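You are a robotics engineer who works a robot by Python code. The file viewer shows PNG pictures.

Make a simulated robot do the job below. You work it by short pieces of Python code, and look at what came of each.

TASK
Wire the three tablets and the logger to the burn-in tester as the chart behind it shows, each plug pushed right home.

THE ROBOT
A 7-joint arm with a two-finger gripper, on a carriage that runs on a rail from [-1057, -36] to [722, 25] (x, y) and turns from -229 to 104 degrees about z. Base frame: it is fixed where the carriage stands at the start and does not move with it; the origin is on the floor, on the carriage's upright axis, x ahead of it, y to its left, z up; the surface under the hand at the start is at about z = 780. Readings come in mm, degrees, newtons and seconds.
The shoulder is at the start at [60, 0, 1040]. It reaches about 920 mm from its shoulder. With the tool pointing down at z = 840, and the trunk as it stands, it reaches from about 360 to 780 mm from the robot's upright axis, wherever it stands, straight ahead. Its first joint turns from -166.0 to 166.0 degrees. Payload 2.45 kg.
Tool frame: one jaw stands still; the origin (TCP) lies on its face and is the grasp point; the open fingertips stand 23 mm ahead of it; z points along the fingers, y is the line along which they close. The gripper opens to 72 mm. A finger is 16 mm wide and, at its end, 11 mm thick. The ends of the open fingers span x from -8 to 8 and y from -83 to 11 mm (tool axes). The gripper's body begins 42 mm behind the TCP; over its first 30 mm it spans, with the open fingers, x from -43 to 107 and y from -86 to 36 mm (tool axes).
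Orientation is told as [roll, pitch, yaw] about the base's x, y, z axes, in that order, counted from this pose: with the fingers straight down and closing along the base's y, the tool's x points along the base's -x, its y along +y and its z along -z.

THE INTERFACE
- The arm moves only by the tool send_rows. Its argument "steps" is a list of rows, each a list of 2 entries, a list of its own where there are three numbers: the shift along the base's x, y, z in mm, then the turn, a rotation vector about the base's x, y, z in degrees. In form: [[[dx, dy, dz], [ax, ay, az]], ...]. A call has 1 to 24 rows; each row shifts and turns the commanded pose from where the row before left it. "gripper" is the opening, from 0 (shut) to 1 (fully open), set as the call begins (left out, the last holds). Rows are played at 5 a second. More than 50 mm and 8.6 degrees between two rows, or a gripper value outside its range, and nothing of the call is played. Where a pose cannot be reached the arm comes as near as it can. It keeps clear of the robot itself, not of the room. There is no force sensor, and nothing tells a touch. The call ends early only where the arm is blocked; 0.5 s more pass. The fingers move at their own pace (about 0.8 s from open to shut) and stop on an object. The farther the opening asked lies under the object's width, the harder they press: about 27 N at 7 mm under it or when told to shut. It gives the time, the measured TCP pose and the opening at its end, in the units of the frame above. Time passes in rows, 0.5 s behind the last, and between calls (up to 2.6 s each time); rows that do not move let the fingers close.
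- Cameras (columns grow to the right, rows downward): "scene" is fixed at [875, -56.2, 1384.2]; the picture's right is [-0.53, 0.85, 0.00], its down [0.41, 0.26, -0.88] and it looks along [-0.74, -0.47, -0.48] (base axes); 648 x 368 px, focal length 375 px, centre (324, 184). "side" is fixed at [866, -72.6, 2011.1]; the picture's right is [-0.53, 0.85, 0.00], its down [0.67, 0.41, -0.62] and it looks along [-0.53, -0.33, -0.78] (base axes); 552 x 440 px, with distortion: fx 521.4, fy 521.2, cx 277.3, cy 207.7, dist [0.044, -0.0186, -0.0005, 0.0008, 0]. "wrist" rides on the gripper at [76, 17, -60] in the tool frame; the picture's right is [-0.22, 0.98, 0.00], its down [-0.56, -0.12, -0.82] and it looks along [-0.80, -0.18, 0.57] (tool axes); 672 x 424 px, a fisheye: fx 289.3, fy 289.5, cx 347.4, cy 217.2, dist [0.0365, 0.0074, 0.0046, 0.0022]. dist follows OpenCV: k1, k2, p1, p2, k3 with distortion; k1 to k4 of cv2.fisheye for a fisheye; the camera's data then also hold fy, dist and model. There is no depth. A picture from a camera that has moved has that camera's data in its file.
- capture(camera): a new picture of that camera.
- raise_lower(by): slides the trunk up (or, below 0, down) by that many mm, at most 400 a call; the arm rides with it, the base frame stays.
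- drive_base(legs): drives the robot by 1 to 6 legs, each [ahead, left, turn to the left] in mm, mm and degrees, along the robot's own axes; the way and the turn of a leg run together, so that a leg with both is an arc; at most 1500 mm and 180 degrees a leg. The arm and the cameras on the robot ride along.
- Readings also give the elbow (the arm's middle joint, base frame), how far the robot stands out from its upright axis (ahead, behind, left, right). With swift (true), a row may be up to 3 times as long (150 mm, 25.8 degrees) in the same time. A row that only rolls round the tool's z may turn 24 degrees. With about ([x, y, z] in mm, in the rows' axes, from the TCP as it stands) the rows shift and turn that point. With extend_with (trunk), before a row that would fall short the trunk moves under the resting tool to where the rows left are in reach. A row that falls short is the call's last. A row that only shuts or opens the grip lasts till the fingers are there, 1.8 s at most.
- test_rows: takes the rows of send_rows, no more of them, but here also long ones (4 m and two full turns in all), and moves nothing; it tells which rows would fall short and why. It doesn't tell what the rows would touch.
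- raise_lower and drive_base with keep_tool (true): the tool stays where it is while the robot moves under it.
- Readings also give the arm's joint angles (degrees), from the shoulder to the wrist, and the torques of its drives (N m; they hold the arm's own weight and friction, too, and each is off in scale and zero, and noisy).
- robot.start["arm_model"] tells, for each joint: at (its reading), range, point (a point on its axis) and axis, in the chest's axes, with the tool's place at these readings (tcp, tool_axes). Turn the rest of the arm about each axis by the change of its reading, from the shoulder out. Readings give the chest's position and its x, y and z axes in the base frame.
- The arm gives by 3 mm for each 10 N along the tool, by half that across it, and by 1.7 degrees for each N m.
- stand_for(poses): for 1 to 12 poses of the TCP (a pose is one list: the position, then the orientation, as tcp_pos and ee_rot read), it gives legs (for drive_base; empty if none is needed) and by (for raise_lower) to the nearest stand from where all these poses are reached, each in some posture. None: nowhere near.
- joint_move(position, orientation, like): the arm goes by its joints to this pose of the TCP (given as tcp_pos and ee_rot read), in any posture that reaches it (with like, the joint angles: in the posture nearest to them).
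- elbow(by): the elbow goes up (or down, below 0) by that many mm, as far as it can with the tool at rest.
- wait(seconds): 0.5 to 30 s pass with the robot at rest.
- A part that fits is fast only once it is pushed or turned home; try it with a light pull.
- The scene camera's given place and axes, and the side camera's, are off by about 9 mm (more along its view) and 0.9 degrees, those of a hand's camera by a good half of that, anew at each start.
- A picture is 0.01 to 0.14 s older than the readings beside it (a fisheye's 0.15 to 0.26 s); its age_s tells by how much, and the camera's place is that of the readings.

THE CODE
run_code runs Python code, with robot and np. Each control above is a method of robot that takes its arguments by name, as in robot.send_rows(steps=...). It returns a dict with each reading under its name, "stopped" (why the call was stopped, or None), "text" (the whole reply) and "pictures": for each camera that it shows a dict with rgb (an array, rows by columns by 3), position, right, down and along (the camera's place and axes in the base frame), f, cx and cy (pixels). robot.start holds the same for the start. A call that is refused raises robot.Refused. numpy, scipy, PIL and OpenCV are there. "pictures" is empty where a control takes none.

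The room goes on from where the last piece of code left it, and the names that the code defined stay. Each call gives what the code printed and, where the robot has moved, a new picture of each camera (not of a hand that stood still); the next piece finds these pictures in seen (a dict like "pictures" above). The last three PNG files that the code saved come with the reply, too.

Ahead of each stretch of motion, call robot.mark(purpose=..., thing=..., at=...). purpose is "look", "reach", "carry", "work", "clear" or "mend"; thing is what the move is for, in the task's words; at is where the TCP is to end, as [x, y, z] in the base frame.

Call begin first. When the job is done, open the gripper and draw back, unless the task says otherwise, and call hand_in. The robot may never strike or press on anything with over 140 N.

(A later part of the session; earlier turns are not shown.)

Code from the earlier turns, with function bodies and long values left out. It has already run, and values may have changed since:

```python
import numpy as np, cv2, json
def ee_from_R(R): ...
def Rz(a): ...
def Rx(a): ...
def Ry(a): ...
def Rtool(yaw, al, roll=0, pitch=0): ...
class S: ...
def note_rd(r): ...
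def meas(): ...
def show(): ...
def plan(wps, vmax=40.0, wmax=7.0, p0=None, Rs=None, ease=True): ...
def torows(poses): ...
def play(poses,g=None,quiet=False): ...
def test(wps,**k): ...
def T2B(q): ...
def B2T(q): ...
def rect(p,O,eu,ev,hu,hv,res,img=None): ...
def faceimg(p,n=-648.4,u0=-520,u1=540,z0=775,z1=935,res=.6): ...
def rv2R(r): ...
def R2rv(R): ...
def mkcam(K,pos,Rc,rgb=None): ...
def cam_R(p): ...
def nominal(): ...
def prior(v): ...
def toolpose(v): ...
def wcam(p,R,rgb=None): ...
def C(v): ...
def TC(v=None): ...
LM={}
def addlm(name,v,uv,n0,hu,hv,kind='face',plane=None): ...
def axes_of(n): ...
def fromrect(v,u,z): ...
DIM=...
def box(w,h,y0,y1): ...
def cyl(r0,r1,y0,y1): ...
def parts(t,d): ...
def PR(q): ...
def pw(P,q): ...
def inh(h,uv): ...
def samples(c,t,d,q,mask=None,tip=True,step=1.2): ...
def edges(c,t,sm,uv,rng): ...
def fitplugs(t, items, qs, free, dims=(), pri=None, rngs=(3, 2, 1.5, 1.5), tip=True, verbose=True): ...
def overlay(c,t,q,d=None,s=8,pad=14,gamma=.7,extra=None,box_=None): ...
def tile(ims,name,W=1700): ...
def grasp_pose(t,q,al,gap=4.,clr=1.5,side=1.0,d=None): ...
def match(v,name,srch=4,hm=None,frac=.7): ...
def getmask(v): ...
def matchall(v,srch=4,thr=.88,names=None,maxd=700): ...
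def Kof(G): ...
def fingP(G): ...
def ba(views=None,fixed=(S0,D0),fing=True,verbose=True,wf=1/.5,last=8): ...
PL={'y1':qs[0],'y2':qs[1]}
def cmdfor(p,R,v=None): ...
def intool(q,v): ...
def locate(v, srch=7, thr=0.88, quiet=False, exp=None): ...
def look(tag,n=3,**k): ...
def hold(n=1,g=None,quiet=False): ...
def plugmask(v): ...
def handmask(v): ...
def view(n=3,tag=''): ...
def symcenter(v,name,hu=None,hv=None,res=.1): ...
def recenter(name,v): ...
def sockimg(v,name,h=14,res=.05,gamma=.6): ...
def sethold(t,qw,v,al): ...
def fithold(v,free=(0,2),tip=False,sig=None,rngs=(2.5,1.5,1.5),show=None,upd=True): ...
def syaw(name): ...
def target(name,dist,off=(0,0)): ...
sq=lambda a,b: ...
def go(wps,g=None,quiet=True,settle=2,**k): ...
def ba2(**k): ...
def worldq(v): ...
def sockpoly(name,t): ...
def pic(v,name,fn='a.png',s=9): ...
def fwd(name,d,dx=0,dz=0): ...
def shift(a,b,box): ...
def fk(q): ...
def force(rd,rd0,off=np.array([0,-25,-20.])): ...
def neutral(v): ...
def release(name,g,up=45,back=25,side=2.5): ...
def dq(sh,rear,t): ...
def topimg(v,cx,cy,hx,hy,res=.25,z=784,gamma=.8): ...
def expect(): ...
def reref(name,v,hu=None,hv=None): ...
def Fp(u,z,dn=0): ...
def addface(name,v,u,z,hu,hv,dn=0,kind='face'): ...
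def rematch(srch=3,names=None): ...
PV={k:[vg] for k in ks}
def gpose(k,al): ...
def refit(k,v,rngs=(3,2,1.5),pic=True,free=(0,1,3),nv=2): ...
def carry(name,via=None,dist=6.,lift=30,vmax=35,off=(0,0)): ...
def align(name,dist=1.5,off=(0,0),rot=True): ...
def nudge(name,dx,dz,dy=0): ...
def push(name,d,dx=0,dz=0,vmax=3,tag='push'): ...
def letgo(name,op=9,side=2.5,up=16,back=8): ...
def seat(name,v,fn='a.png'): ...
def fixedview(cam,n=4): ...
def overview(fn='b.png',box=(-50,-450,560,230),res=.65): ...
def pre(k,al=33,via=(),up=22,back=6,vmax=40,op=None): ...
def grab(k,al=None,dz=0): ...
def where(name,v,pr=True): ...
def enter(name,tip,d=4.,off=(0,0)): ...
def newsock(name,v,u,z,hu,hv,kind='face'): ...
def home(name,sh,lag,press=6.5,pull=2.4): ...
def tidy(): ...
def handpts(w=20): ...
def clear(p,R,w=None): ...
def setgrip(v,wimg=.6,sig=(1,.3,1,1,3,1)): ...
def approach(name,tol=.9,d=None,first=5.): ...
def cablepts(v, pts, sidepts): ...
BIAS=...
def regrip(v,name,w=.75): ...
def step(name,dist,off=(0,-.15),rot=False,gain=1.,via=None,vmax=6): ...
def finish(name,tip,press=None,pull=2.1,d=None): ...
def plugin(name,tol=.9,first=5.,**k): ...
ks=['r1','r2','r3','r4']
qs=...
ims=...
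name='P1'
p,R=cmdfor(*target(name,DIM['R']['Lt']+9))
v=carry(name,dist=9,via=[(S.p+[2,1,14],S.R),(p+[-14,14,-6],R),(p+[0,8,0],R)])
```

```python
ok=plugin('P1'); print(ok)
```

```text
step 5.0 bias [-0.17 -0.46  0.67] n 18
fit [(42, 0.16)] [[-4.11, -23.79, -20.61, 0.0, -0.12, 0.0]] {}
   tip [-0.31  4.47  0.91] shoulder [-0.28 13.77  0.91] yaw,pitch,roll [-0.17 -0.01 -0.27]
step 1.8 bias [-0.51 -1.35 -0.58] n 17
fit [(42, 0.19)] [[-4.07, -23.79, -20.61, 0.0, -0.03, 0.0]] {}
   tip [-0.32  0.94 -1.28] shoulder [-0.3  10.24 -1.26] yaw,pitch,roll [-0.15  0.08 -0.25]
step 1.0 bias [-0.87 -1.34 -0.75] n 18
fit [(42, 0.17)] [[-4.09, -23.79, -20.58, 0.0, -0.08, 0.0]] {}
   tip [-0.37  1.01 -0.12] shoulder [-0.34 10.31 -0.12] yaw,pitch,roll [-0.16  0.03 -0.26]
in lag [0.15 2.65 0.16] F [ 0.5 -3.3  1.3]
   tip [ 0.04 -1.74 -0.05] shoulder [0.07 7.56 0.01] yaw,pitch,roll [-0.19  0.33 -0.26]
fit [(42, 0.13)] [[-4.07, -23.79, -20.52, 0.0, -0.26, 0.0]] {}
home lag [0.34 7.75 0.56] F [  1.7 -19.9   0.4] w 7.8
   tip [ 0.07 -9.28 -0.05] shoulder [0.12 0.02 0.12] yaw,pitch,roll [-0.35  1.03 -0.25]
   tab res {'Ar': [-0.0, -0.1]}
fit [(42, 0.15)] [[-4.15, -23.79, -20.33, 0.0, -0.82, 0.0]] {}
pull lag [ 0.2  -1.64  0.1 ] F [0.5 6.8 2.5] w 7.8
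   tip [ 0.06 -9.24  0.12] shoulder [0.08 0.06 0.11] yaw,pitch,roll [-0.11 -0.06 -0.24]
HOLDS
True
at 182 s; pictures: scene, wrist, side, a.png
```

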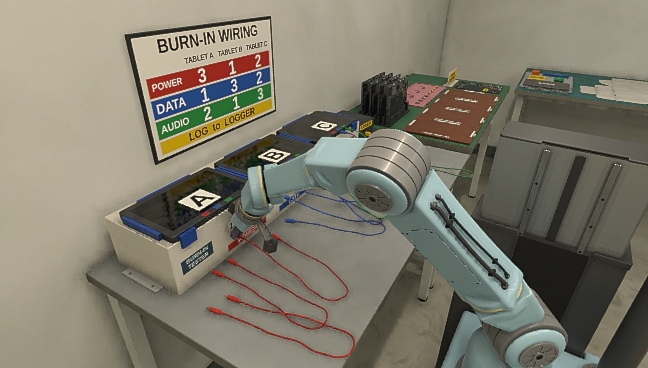

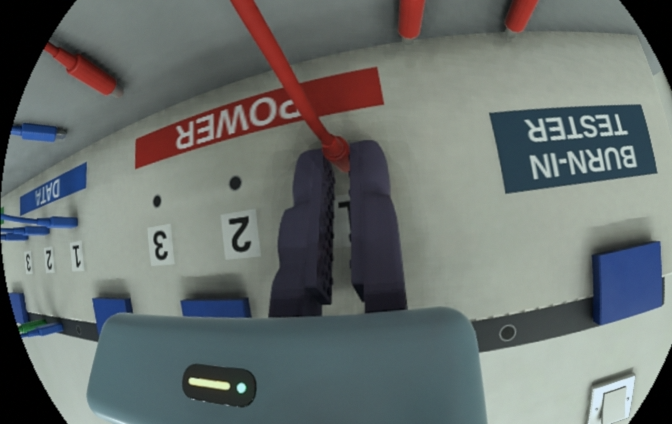

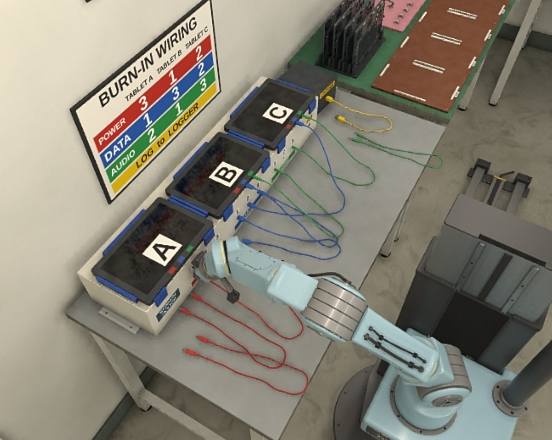

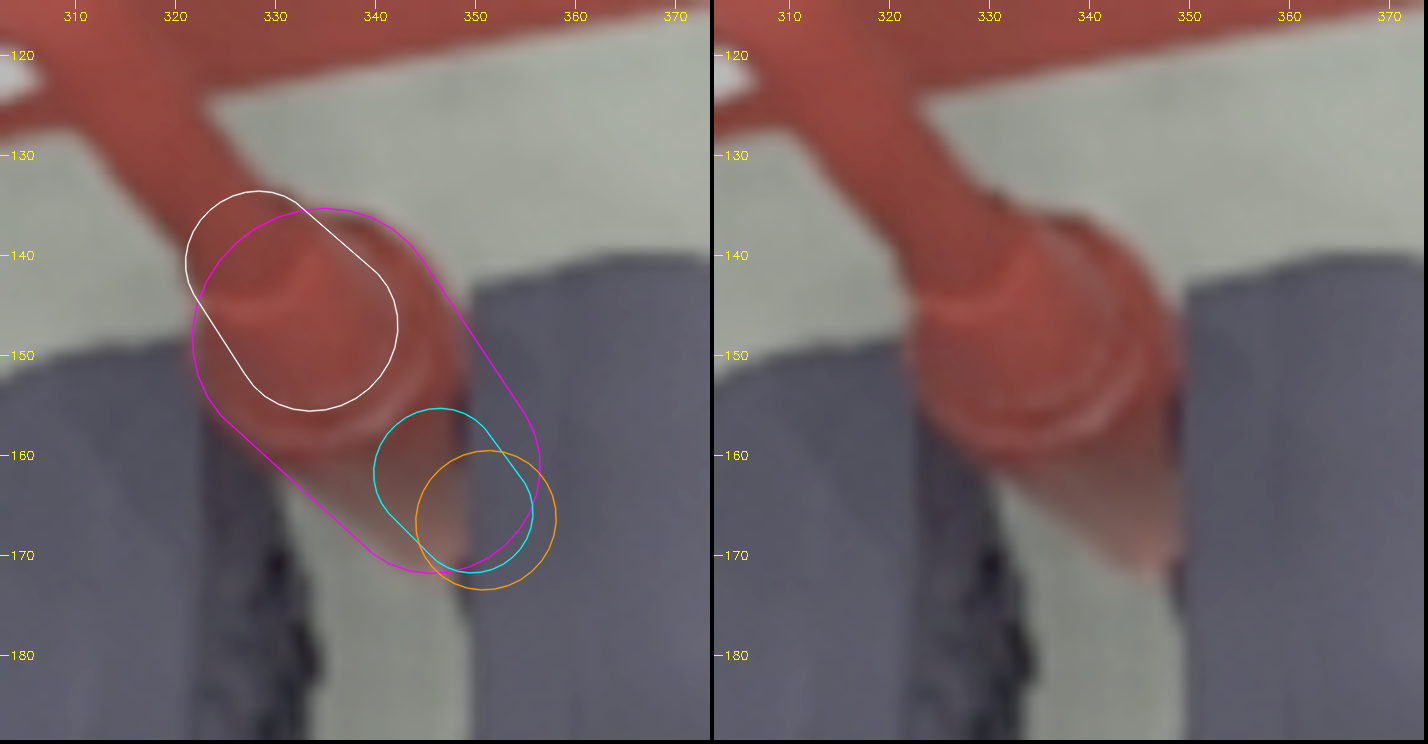

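```python
w=letgo('P1',op=9,side=3)
go(w+[(np.array([412,-570,880.]),Rtool(0,29))],vmax=30,settle=3); v=look('P1 out'); ims=seat('P1',v)
gp,gR=gpose('r3',33); print(gp)
for up in [0,10,22,30,40,55]: print(up,clear(gp+[0,6*(up>0),up],gR,w=18))
```

```text
loc P1 out 18 true [ 411.02 -569.15  879.69] -cmd [-0.98  0.85 -0.31] [0.12 0.08 0.  ] -read [-0.33 -0.18 -0.82 -0.04  0.01 -0.13] rms 0.07 sd [0.05 0.11 0.12]
seat P1 [-0.46 -0.48  0.  ] yaw 0.4 n [29]
[ 411.21610179 -592.75449135  804.94653534]
0 {'P1': 13.7, 'face': 16.5}
10 {'P1': 13.1, 'face': 22.5}
22 {'P1': 9.1, 'face': 22.5}
30 {'P1': 9.1, 'face': 22.5}
40 {'P1': 9.2, 'face': 22.5}
55 {'P1': 9.7, 'face': 22.5}
at 184 s; pictures: scene, wrist, side, a.png
```

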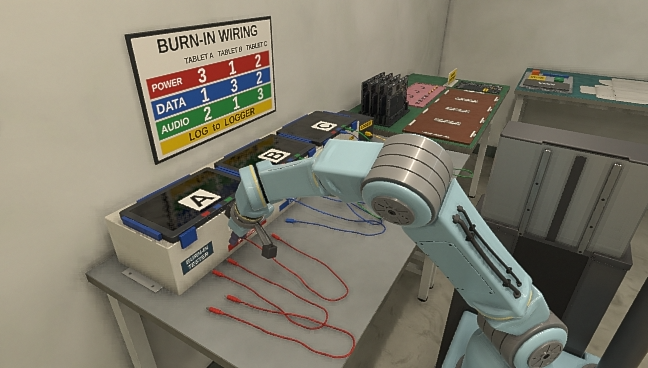

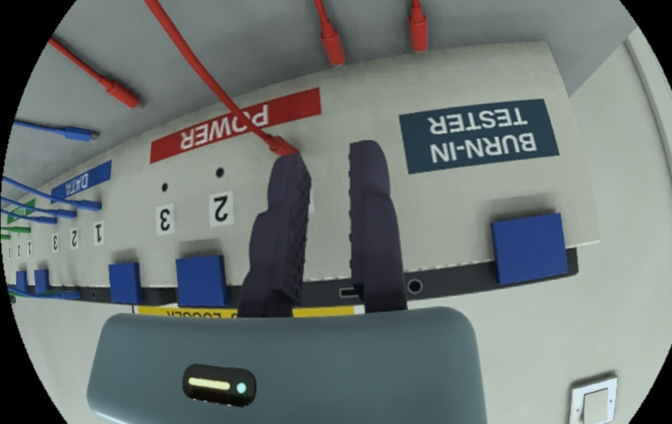

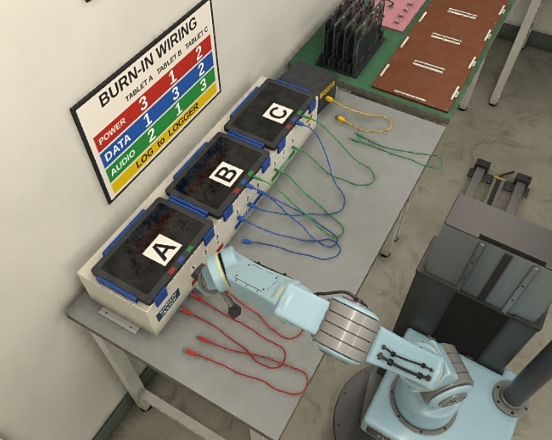

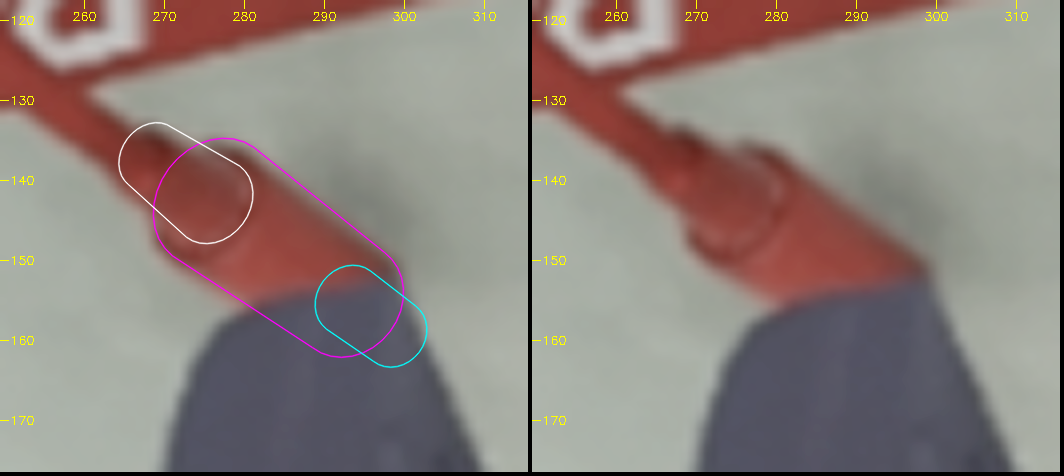

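```python
S.thing='red power plug for POWER 3'
v=pre('r3',op=8)
```

```text
loc r3 pre 18 true [ 411.87 -585.86  826.7 ] -cmd [-0.51  1.76 -0.56] [0.17 0.31 0.22] -read [ 0.42 -0.12  0.07  0.02  0.03 -0.04] rms 0.04 sd [0.05 0.08 0.08]
fit [(84, 0.09), (78, 0.21)] [[404.55, -615.21, 784.8, -1.86, 0.0, 0.0]] {}
  moved [-0.06  0.09  0.   -0.06  0.    0.  ]
at 186 s; pictures: scene, wrist, side, a.png
```

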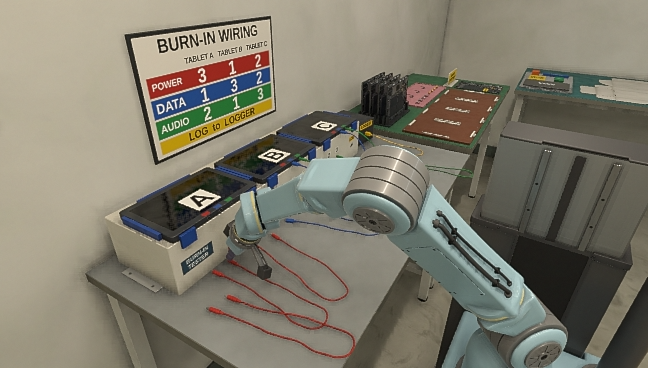

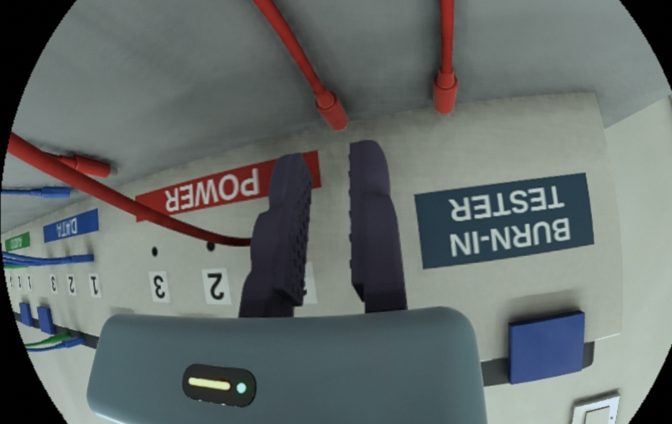

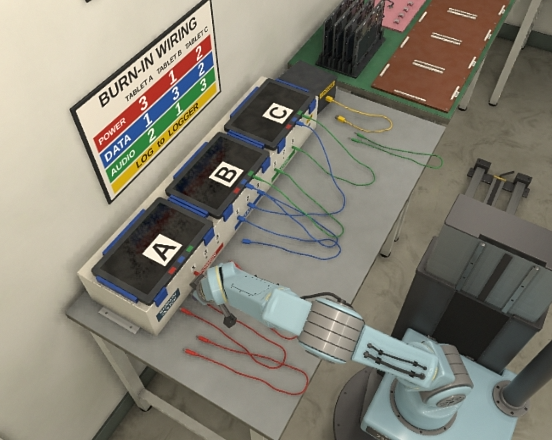

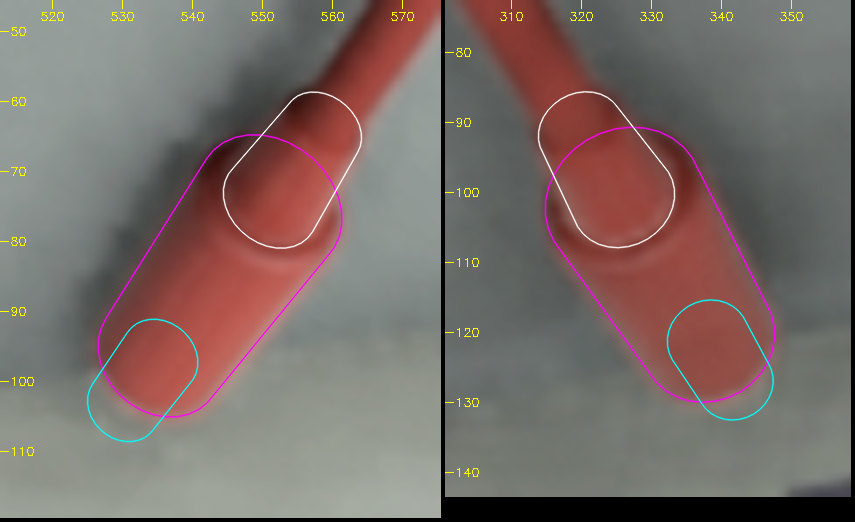

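```python
e=grab('r3')
assert e[2]<1.3 and 7.2<S.rd['grip_width']<10
S.tmouth=S.rd['time_s']+.1
name='P3'; p,R=cmdfor(*target(name,DIM['R']['Lt']+9)); print(p,clear(p,R,w=9),clear(p+[0,-18,0],R,w=9))
v=carry(name,dist=9,via=[(S.p+[0,7,14],S.R),(np.array([408,-572,868.]),S.R),(np.array([370,-566,890.]),R),(np.array([300,-570,882.]),R),(p+[2,12,2],R)])
regrip(v,name,.9); where(name,v); pic(v,name)
```

```text
t 187.8 tcp [ 411.5 -593.1  807. ] dev [-0.19  1.33  1.5 ] [-0.03  0.15 -0.01] w 7.6 stop None q [48.3, 40.4, -41.8, 100.4, 46.4, 23.8, -34.3] tq [-1.54, -17.87, -5.03, -6.65, 0.0, -0.53, -0.12]
  tcp-goal [ 0.8  -0.94  0.47] n 16
held [ -4.3  -21.73 -20.71   0.     0.29   0.  ] [0.3  0.29 0.11]
fit [(47, 0.17)] [[-4.13, -21.73, -20.26, 0.0, -1.22, 0.0]] {}
[ 261.60936267 -594.93151024  855.73319394] {'face': 20.0} {'face': 2.0}
t 190.3 tcp [ 263.  -594.3  856.5] dev [1.39 0.63 0.77] [ 0.26 -0.03  0.14] w 7.6 stop None q [68.4, 32.9, -36.9, 99.5, 45.0, 33.5, -58.2] tq [-1.08, -17.02, -4.09, -6.95, 0.22, -0.54, 0.02]
loc P3 9 18 true [ 262.04 -595.3   856.76] -cmd [ 0.43 -0.36  1.03] [0.34 0.02 0.12] -read [-0.43 -0.65  0.08  0.03  0.   -0.05] rms 0.13 sd [0.04 0.04 0.05]
fit [(46, 0.19)] [[-4.14, -21.73, -20.5, 0.0, -0.56, 0.0]] {}
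   tip [0.45 7.99 1.3 ] shoulder [ 0.42 17.29  1.21] yaw,pitch,roll [ 0.19 -0.57 -0.2 ]
at 190 s; pictures: scene, wrist, side, a.png
```

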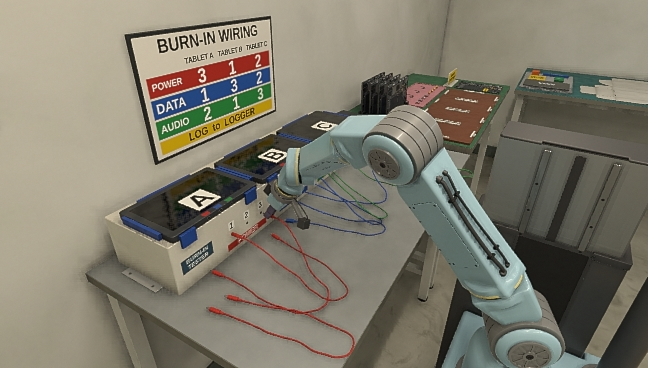

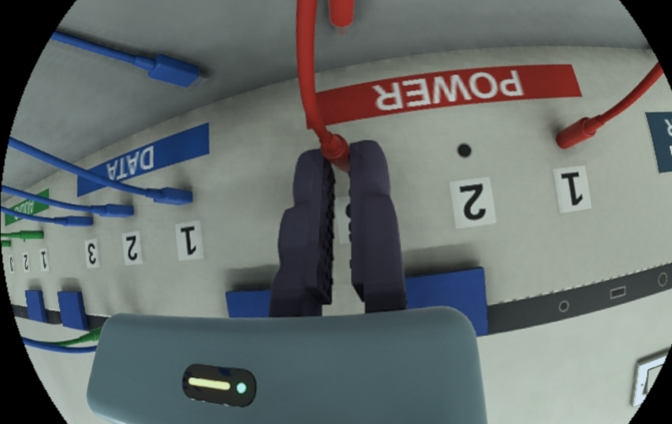

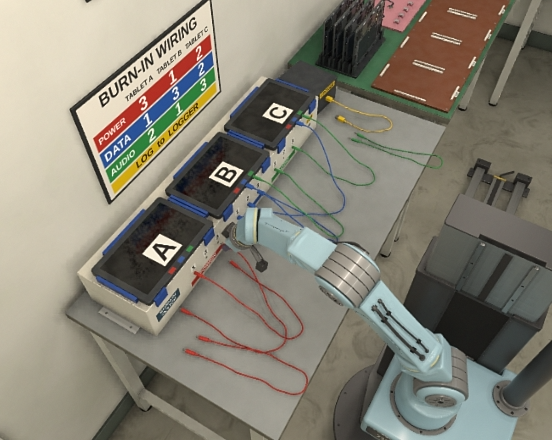

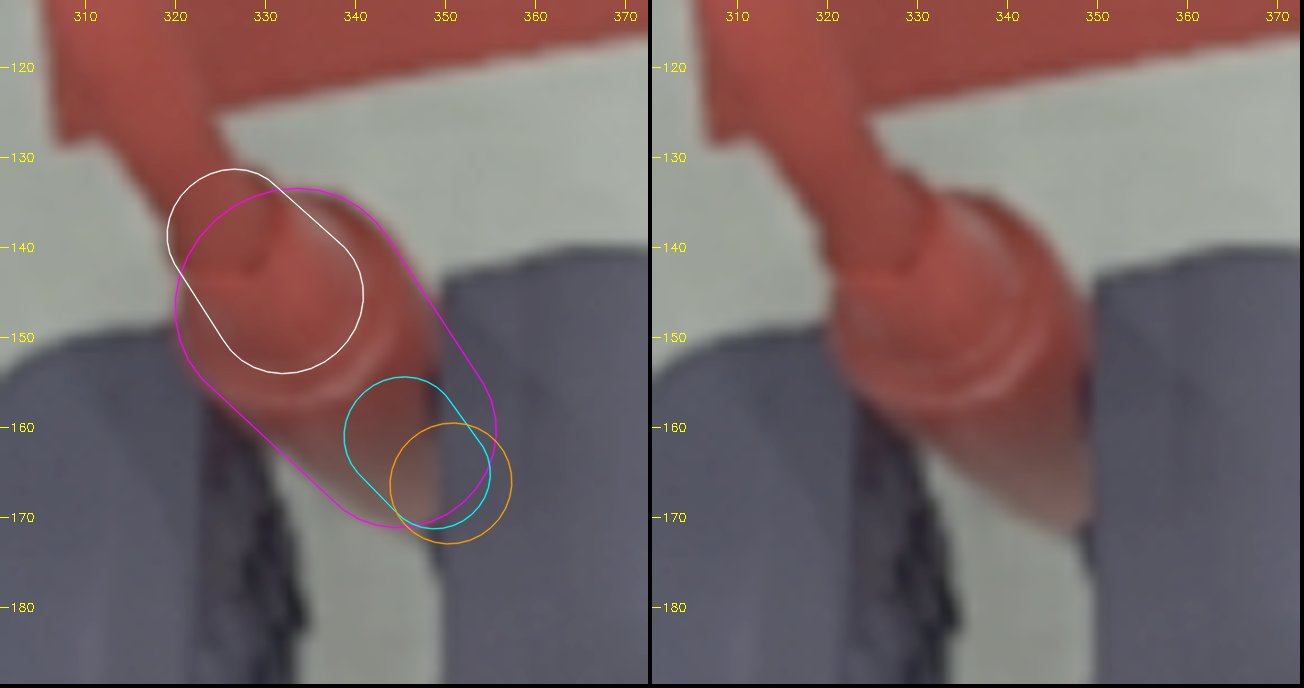

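```python
ok=plugin('P3'); print(ok)
```

```text
step 5.0 bias [0.   0.07 0.03] n 18
fit [(46, 0.19)] [[-4.11, -21.73, -20.53, 0.0, -0.49, 0.0]] {}
   tip [-0.33  5.4  -0.92] shoulder [-0.35 14.7  -0.95] yaw,pitch,roll [ 0.13 -0.16  0.04]
step 1.8 bias [-0.58  0.04  0.07] n 16
fit [(46, 0.18)] [[-4.12, -21.73, -20.58, 0.0, -0.31, 0.0]] {}
   tip [-0.56  1.81 -0.05] shoulder [-0.59 11.11 -0.05] yaw,pitch,roll [0.16 0.03 0.03]
in lag [-0.03  1.76 -0.2 ] F [ 0.1 -5.5 -2.5]
   tip [-0.19 -2.75 -0.2 ] shoulder [-0.22  6.55 -0.2 ] yaw,pitch,roll [0.15 0.   0.07]
fit [(46, 0.2)] [[-4.13, -21.73, -20.54, 0.0, -0.46, 0.0]] {}
home lag [0.24 6.8  0.08] F [  0.  -22.3   0.4] w 8.0
   tip [  0.06 -10.13  -0.3 ] shoulder [ 0.09 -0.84 -0.15] yaw,pitch,roll [-0.21  0.92  0.2 ]
   tab res {'Ab': [-0.1, 0.1], 'Ag': [-0.0, 0.2]}
fit [(48, 0.13)] [[-4.48, -21.73, -20.23, 0.0, -1.79, 0.0]] {}
pull lag [ 0.21 -1.59 -0.46] F [0.5 4.5 0.8] w 8.0
   tip [  0.11 -10.08  -0.18] shoulder [ 0.1  -0.78 -0.23] yaw,pitch,roll [ 0.01 -0.28  0.32]
HOLDS
True
at 196 s; pictures: scene, wrist, side, a.png
```

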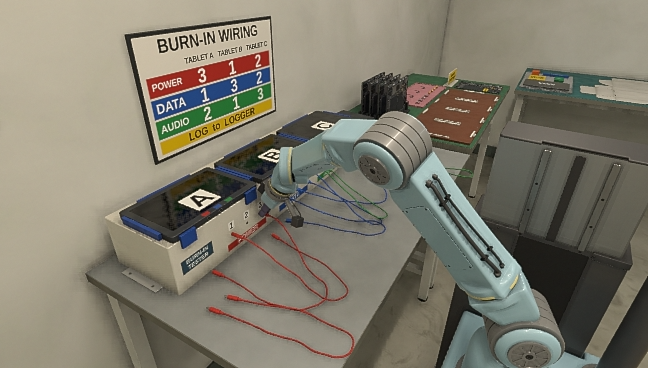

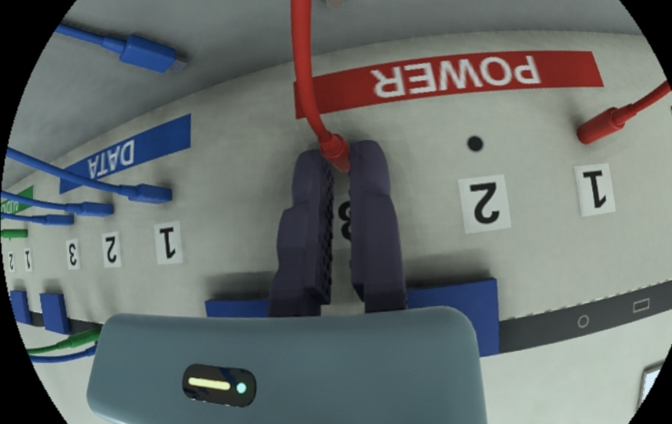

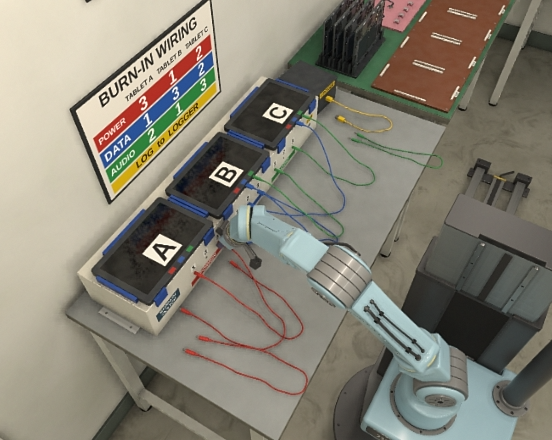

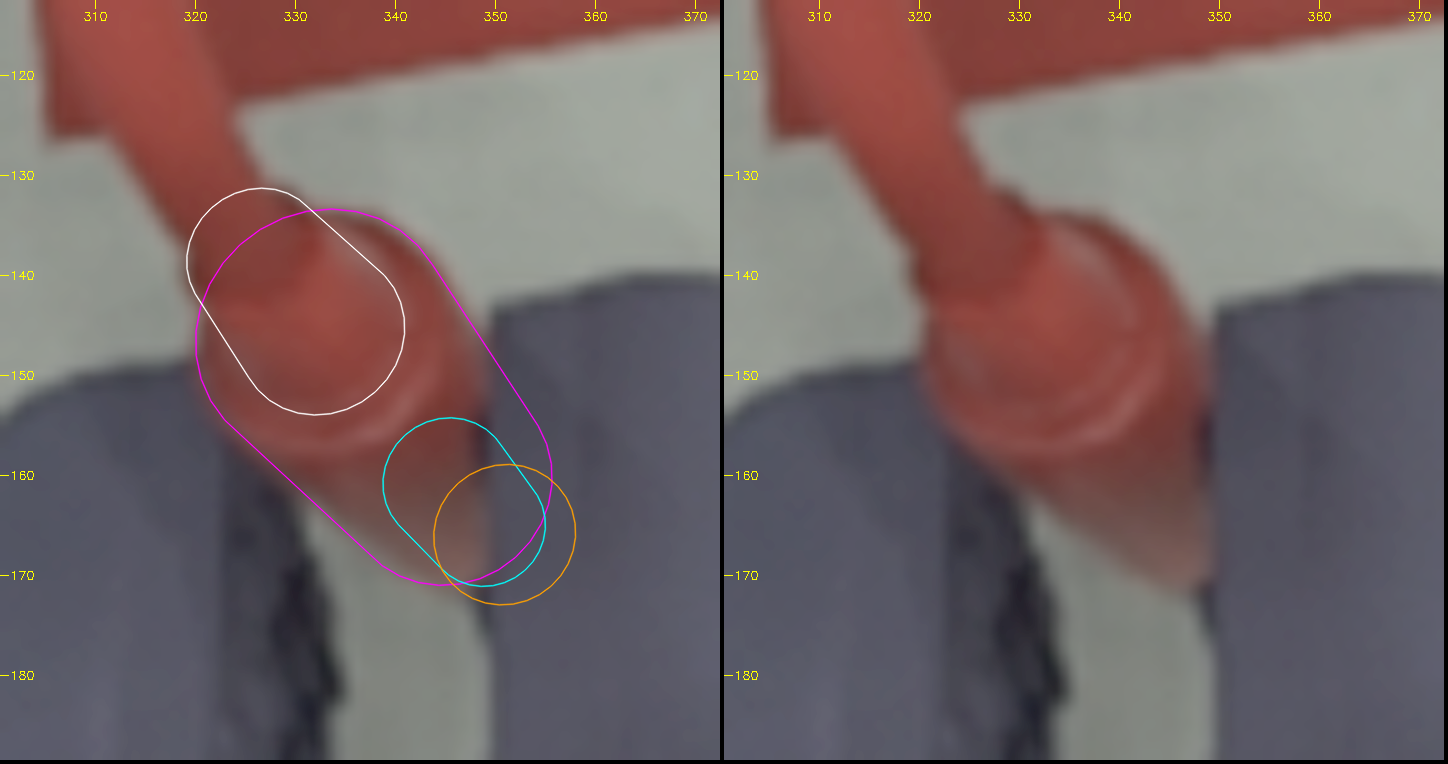

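```python
w=letgo('P3',op=9,side=3)
go(w+[(np.array([290,-572,895.]),Rtool(2,31)),(np.array([440,-565,895.]),Rtool(4,29))],vmax=40,settle=3); v=look('P3 out'); ims=seat('P3',v); ims2=seat('P1',v); tile(list(ims)+list(ims2),'a.png')
refit('r4',v,nv=1,pic=False)
gp,gR=gpose('r4',33); print(gp)
for up in [0,22]: print(up,clear(gp+[0,6*(up>0),up],gR,w=18))
overview(box=(340,-460,260,210),res=0.5)
```

```text
loc P3 out 15 true [ 441.61 -565.84  895.47] -cmd [ 1.61 -0.84  0.47] [0.23 0.02 0.13] -read [-0.75  0.02  0.74 -0.01 -0.01 -0.12] rms 0.05 sd [0.06 0.12 0.08]
seat P3 [-0.03 -0.11  0.  ] yaw -0.6 n [61]
seat P1 [-0.25 -0.34  0.  ] yaw 0.9 n [67]
fit [(75, 0.06)] [[453.67, -615.53, 784.8, 4.03, 0.0, 0.0]] {}
  moved [ 0.1  -0.1   0.   -0.69  0.    0.  ]
[ 457.96297119 -592.43567134  804.94653534]
0 {'P1': 13.0, 'face': 14.9}
22 {'face': 20.9}
at 198 s; pictures: scene, wrist, side, a.png, b.png
```

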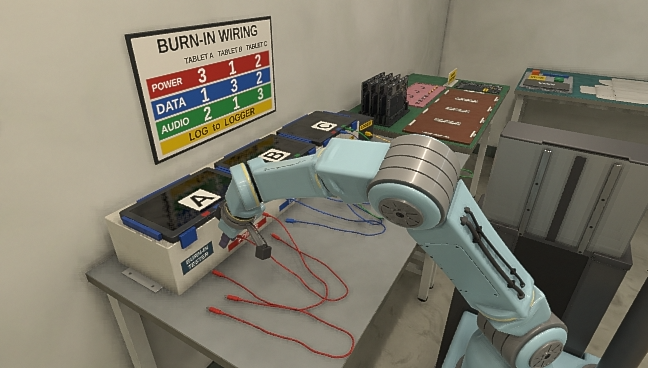

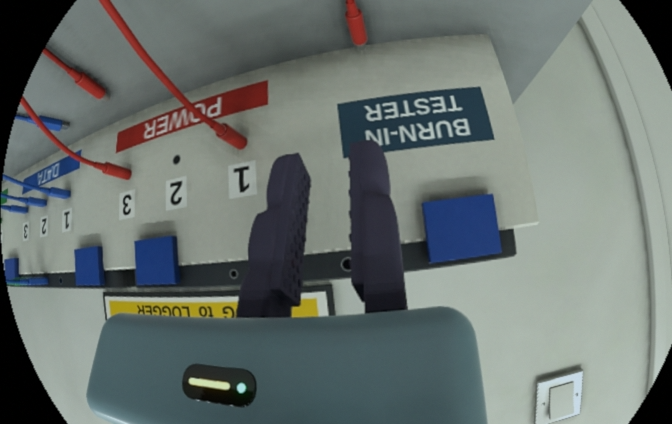

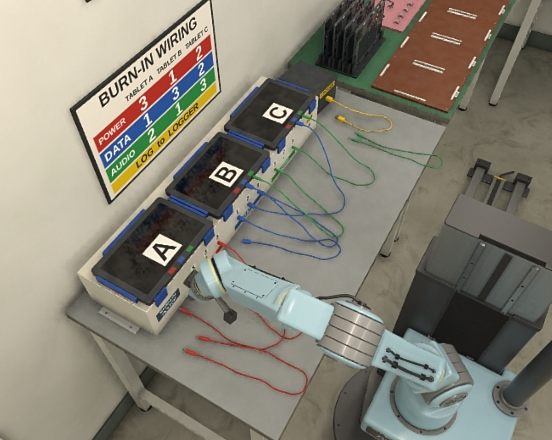

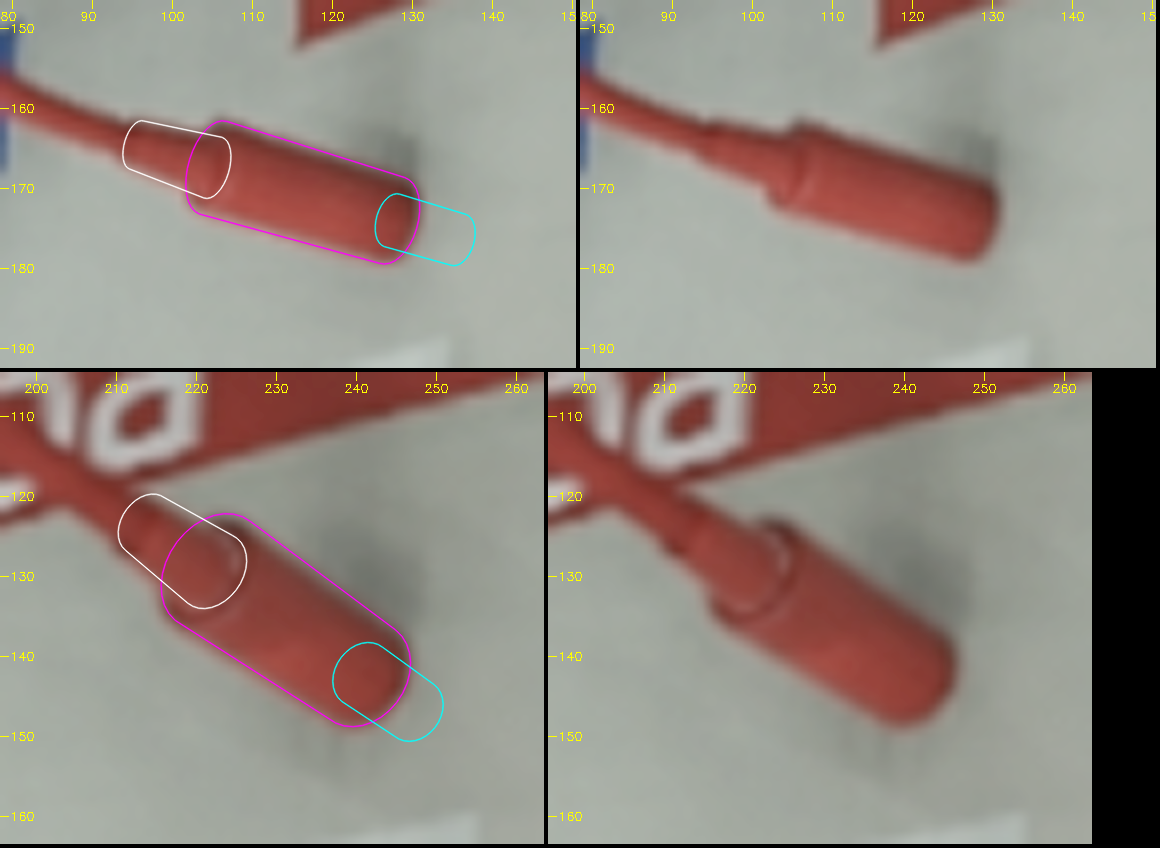

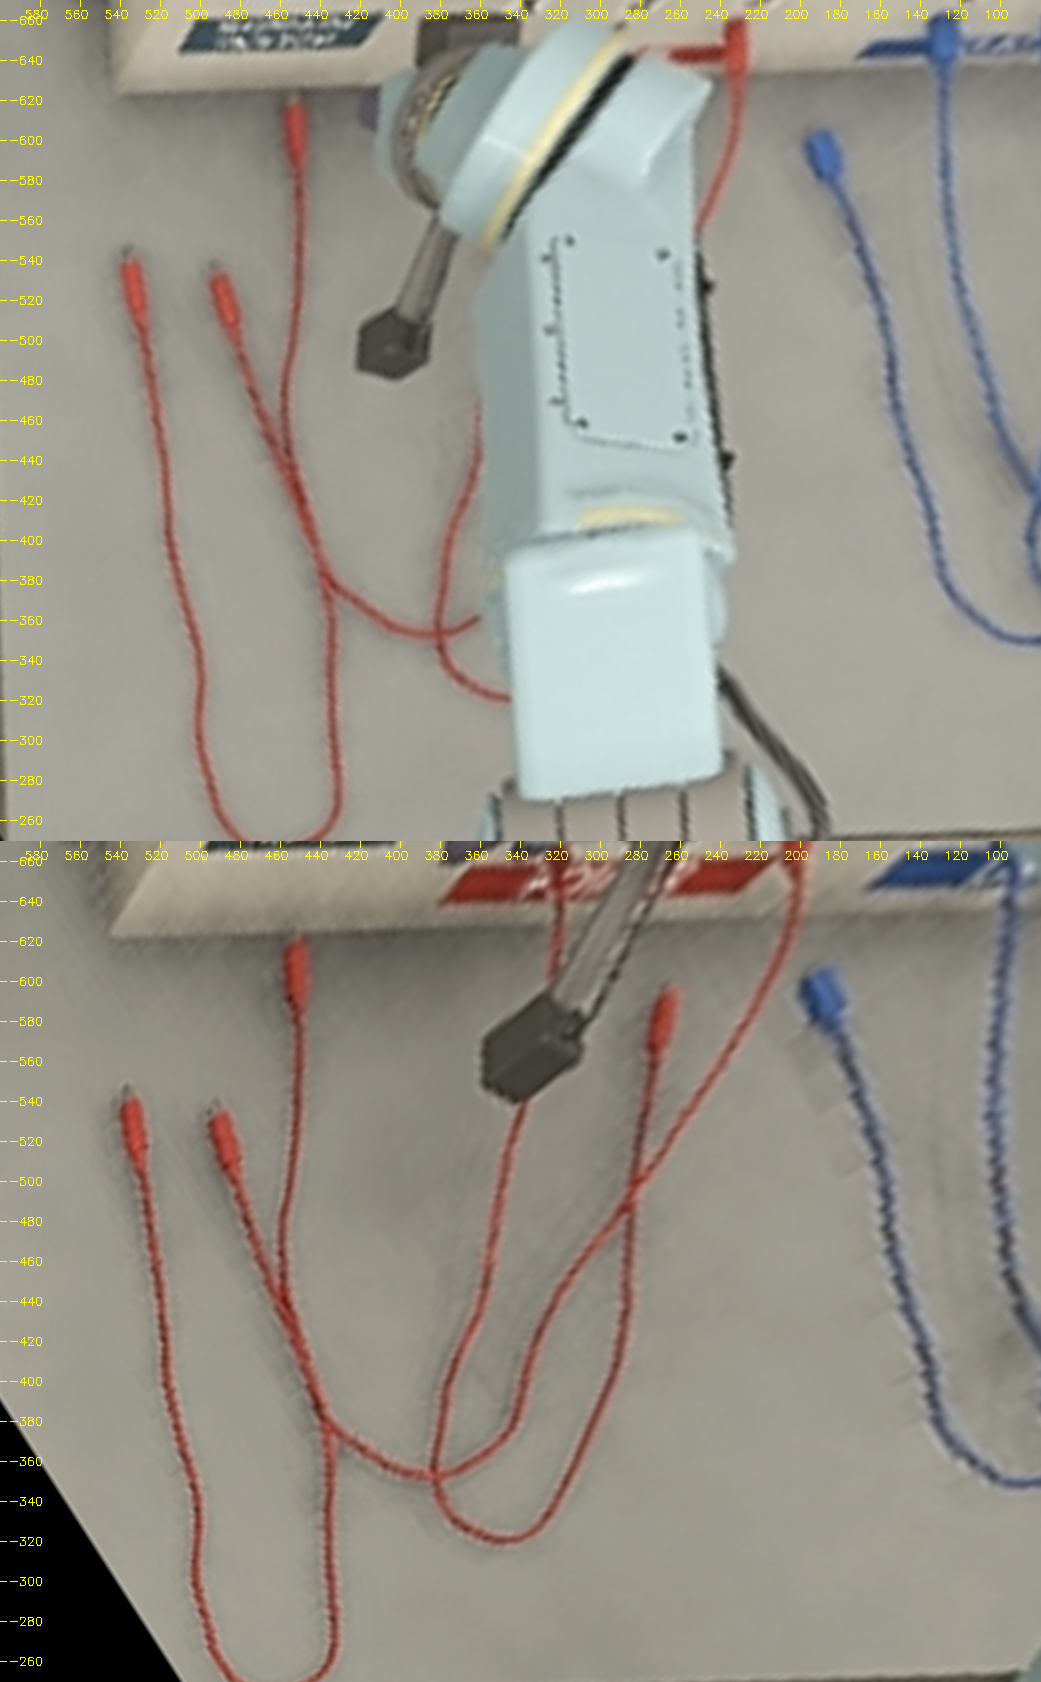

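```python
S.thing='red power plug for tablet A'
v=pre('r4',op=8)
```

```text
loc r4 pre 10 true [ 455.65 -584.82  827.51] -cmd [-0.28  0.78  1.04] [0.22 0.1  0.07] -read [-0.77 -0.74  0.3   0.08  0.01 -0.02] rms 0.04 sd [0.06 0.12 0.1 ]
fit [(76, 0.09), (77, 0.15)] [[453.65, -615.44, 784.8, 4.11, 0.0, 0.0]] {}
  moved [-0.03  0.09  0.    0.08  0.    0.  ]
at 200 s; pictures: scene, wrist, side, a.png
```

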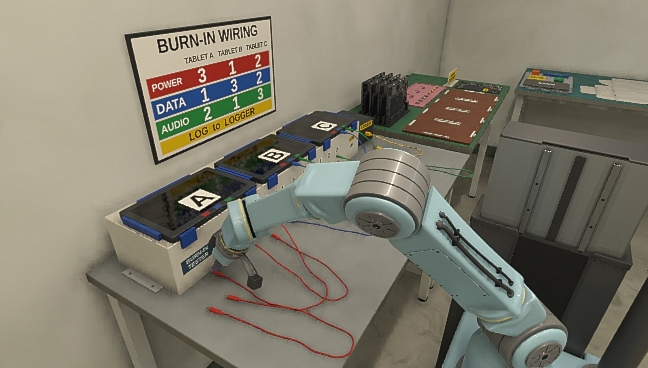

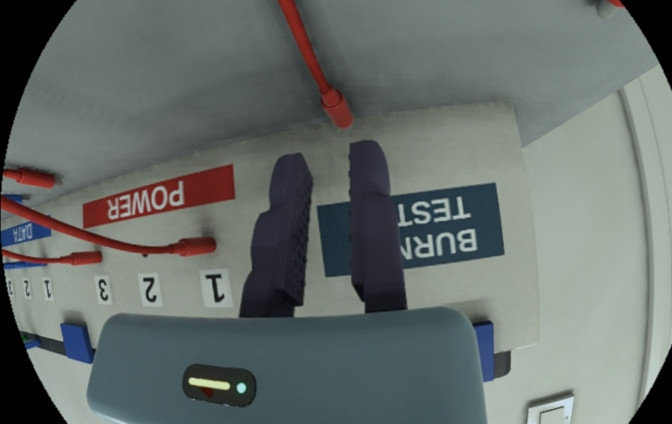

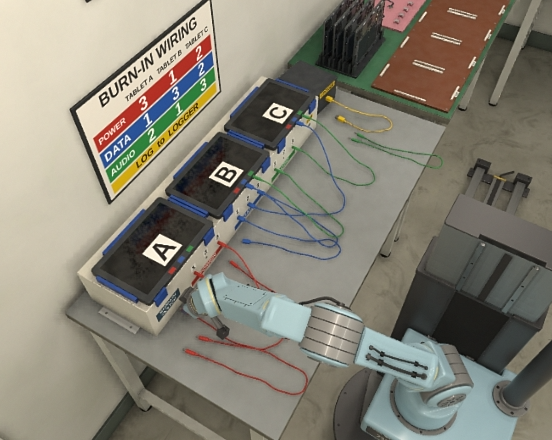

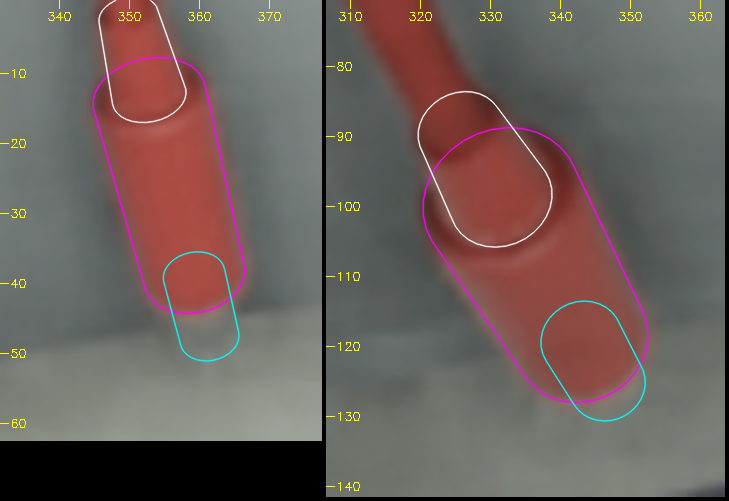

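```python
u=[x for x in S.views if x['tag']=='P3 out'][-1]
addface('BI3',u,498,840,12,21); addface('BI4',u,413,840,8,21)
tidy(); rematch(3); ba2(last=4)
print({k:((LM[k]['X']@Rz(S.G['fy'])).round(2).tolist(),sum(k in u.get('obs',{}) for u in S.views)) for k in ['P1','P2','P3','Ar','Ab','Ag','BI3','BI4']})
PV['r4']=PV['r4'][-2:-1]; refit('r4',S.views[-1],pic=False)
e=grab('r4')
assert e[2]<1.3 and 7.2<S.rd['grip_width']<10
S.tmouth=S.rd['time_s']+.1
name='Ar'; p,R=cmdfor(*target(name,DIM['R']['Lt']+9)); print(p,clear(p,R,w=9),clear(p+[0,-18,0],R,w=9))
v=carry(name,dist=9,via=[(S.p+[0,8,14],S.R),(np.array([448,-572,880.]),R),(p+[1,12,-3],R)])
regrip(v,name,.9); where(name,v); pic(v,name)
```

```text
58 P3 9 19 d [-0.36 -0.63  0.11  0.06 -0.   -0.04] rms 0.11 max 0.62
59 P3 1.8 16 d [-0.46  0.87 -0.54  0.04  0.01 -0.04] rms 0.13 max 0.74
60 P3 out 17 d [-0.59 -0.05  0.74 -0.01 -0.01 -0.13] rms 0.04 max 0.11
61 r4 pre 12 d [-0.58 -0.85  0.3   0.04  0.   -0.04] rms 0.04 max 0.14
cost 541.7 X [ 75.86  14.88 -59.76] [-0.34  0.02 -0.07] sd [0.24 0.15 0.34 0.04 0.06 0.04]
{'fy': (1.94, 0.03), 'fn': (-642.75, 0.34), 'tabn': (-643.75, 0.36), 'ly': (-5.03, 0.23), 'ln': (-709.45, 1.56), 'cn': (-893.2, 0.43), 'zs': (835.09, 0.25), 'zt': (918.05, 0.24), 'ztop': (926.23, 0.26), 'zb': (-31.59, 0.28), 'hx': (7.36, 0.1), 'py': (0.86, 0.11), 'zf': (22.76, 0.19), 'df': (0.0, 0.0), 'dcx': (-0.0, 0.0), 'dcy': (-0.0, 0.0), 'dk': (-0.0, 0.0)}
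{'P1': ([347.41, -642.75, 835.05], 6), 'P2': ([292.44, -642.78, 835.05], 15), 'P3': ([237.4, -642.78, 835.06], 19), 'Ar': ([408.53, -643.65, 918.08], 7), 'Ab': ([372.55, -643.69, 918.05], 6), 'Ag': ([336.46, -643.67, 918.06], 5), 'BI3': ([498.2, -642.77, 840.03], 10), 'BI4': ([413.16, -642.78, 839.96], 14)}
fit [(75, 0.08), (77, 0.14)] [[453.84, -615.5, 784.8, 4.09, 0.0, 0.0]] {}
  moved [ 0.19 -0.06  0.   -0.01  0.    0.  ]
t 202.3 tcp [ 456.9 -592.1  804. ] dev [-1.29  0.97  0.09] [ 0.07  0.25 -0.25] w 8.0 stop None q [46.8, 40.5, -38.8, 98.4, 43.6, 24.1, -34.0] tq [-1.36, -18.08, -5.2, -6.57, 0.01, -0.59, -0.08]
  tcp-goal [-0.49  0.24 -0.37] n 10
held [ -4.3  -22.99 -19.79   0.     0.03   0.  ] [ 0.21  0.03 -0.06]
fit [(42, 0.13)] [[-4.01, -22.99, -19.55, 0.0, -0.34, 0.0]] {}
[ 433.59387079 -588.89514603  937.19361047] {'face': 20.2} {'face': 2.2}
t 204.2 tcp [ 435.8 -587.8  932.9] dev [ 2.21  1.1  -4.29] [-0.01  0.05  0.25] w 8.0 stop None q [39.8, 34.1, -54.1, 90.8, 27.7, 44.0, -29.2] tq [-1.46, -16.22, -6.06, -7.65, 0.05, -0.69, -0.03]
loc Ar 9 25 true [ 434.35 -587.35  933.01] -cmd [ 0.75  1.55 -4.19] [0.05 0.14 0.26] -read [-0.63  0.4  -0.71  0.08  0.05 -0.02] rms 0.13 sd [0.05 0.08 0.05]
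fit [(43, 0.2)] [[-3.99, -22.99, -19.2, 0.0, -1.12, 0.0]] {}
   tip [ 1.9   9.56 -4.28] shoulder [ 1.83 18.86 -4.41] yaw,pitch,roll [ 0.42 -0.78 -0.  ]
at 204 s; pictures: scene, wrist, side, a.png
```

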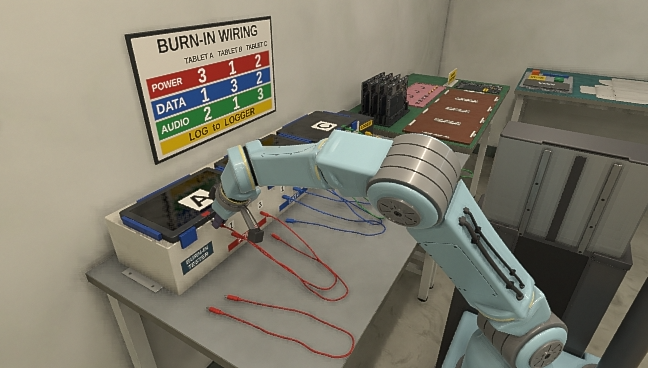

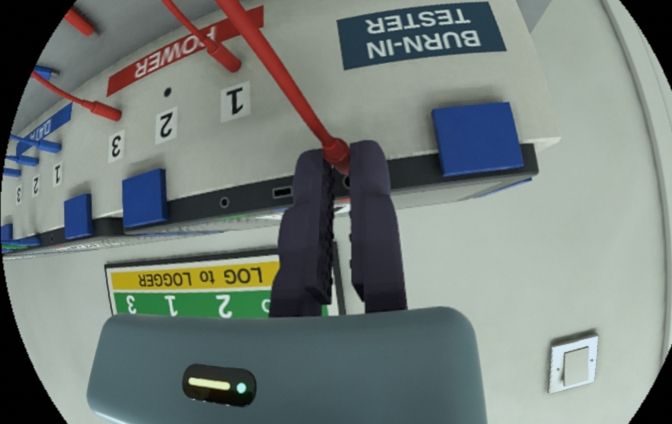

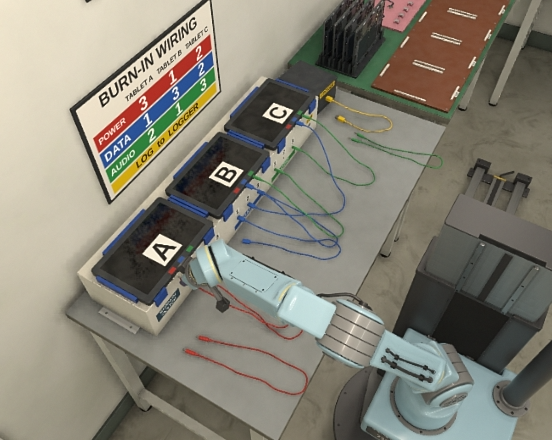

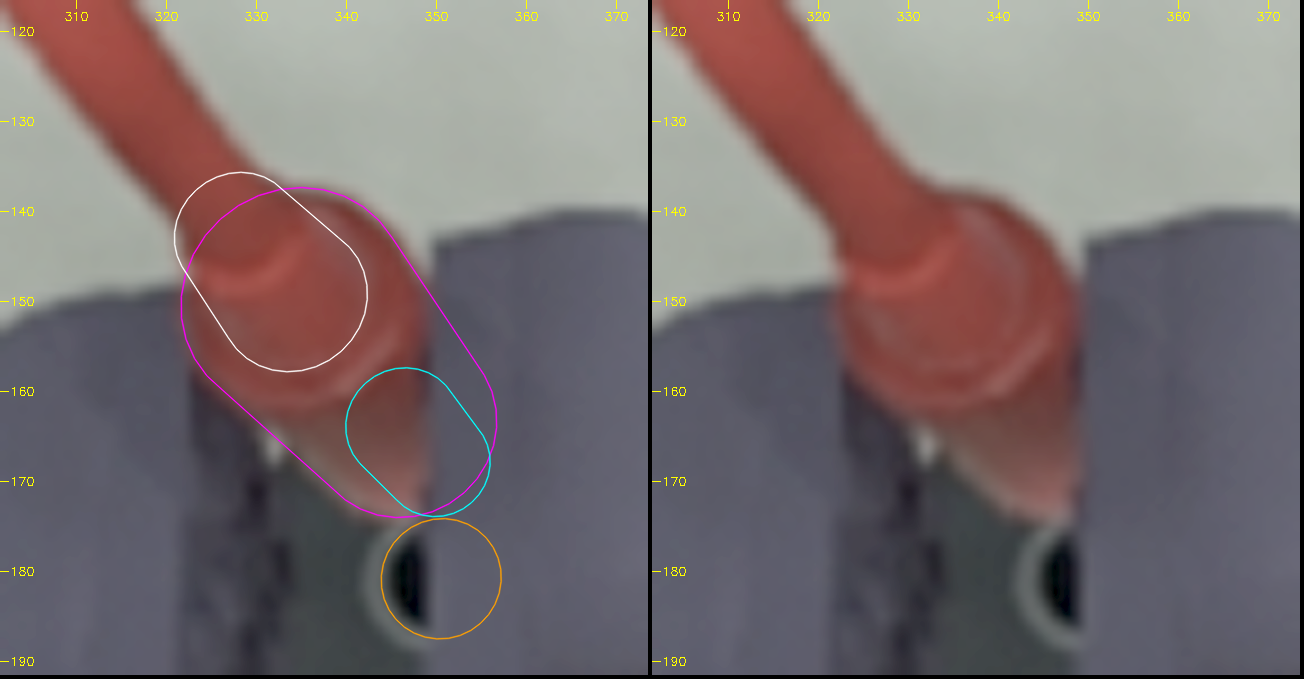

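```python
ok=plugin('Ar'); print(ok)
```

```text
step 5.0 bias [ 0.51  0.74 -0.86] n 23
fit [(43, 0.12)] [[-4.0, -22.99, -19.16, 0.0, -1.23, 0.0]] {}
   tip [-0.2   4.24  3.35] shoulder [-0.21 13.54  3.34] yaw,pitch,roll [ 0.09 -0.02 -0.02]
step 1.8 bias [-0.49  1.11 -0.68] n 22
fit [(43, 0.12)] [[-4.02, -22.99, -19.23, 0.0, -1.08, 0.0]] {}
   tip [-1.01  2.19  0.13] shoulder [-1.02 11.49  0.13] yaw,pitch,roll [ 0.08  0.05 -0.02]
step 1.0 bias [-0.55  0.97 -0.54] n 22
fit [(43, 0.11)] [[-4.02, -22.99, -19.21, 0.0, -1.13, 0.0]] {}
   tip [-0.07  0.87  0.15] shoulder [-0.08 10.17  0.16] yaw,pitch,roll [ 0.08  0.04 -0.02]
in lag [0.37 1.43 0.49] F [ 0.6 -5.6 -1.4]
   tip [ 0.3  -3.05  0.52] shoulder [0.3  6.25 0.53] yaw,pitch,roll [0.01 0.06 0.02]
fit [(43, 0.11)] [[-4.04, -22.99, -19.2, 0.0, -1.2, 0.0]] {}
home lag [0.26 7.35 0.78] F [  0.1 -25.7  -1.4] w 7.8
   tip [-0.14 -9.62  0.02] shoulder [-0.12 -0.32  0.18] yaw,pitch,roll [-0.12  0.99 -0.1 ]
   tab res {'Ab': [0.0, -0.1], 'Ag': [-0.3, -0.0]}
fit [(43, 0.11)] [[-4.11, -22.99, -19.07, 0.0, -1.86, 0.0]] {}
pull lag [ 0.05 -1.43  0.2 ] F [ 0.2  4.5 -0.1] w 7.8
   tip [-0.29 -9.37  0.11] shoulder [-0.3  -0.07  0.08] yaw,pitch,roll [ 0.09 -0.19  0.06]
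HOLDS
True
at 211 s; pictures: scene, wrist, side, a.png
```

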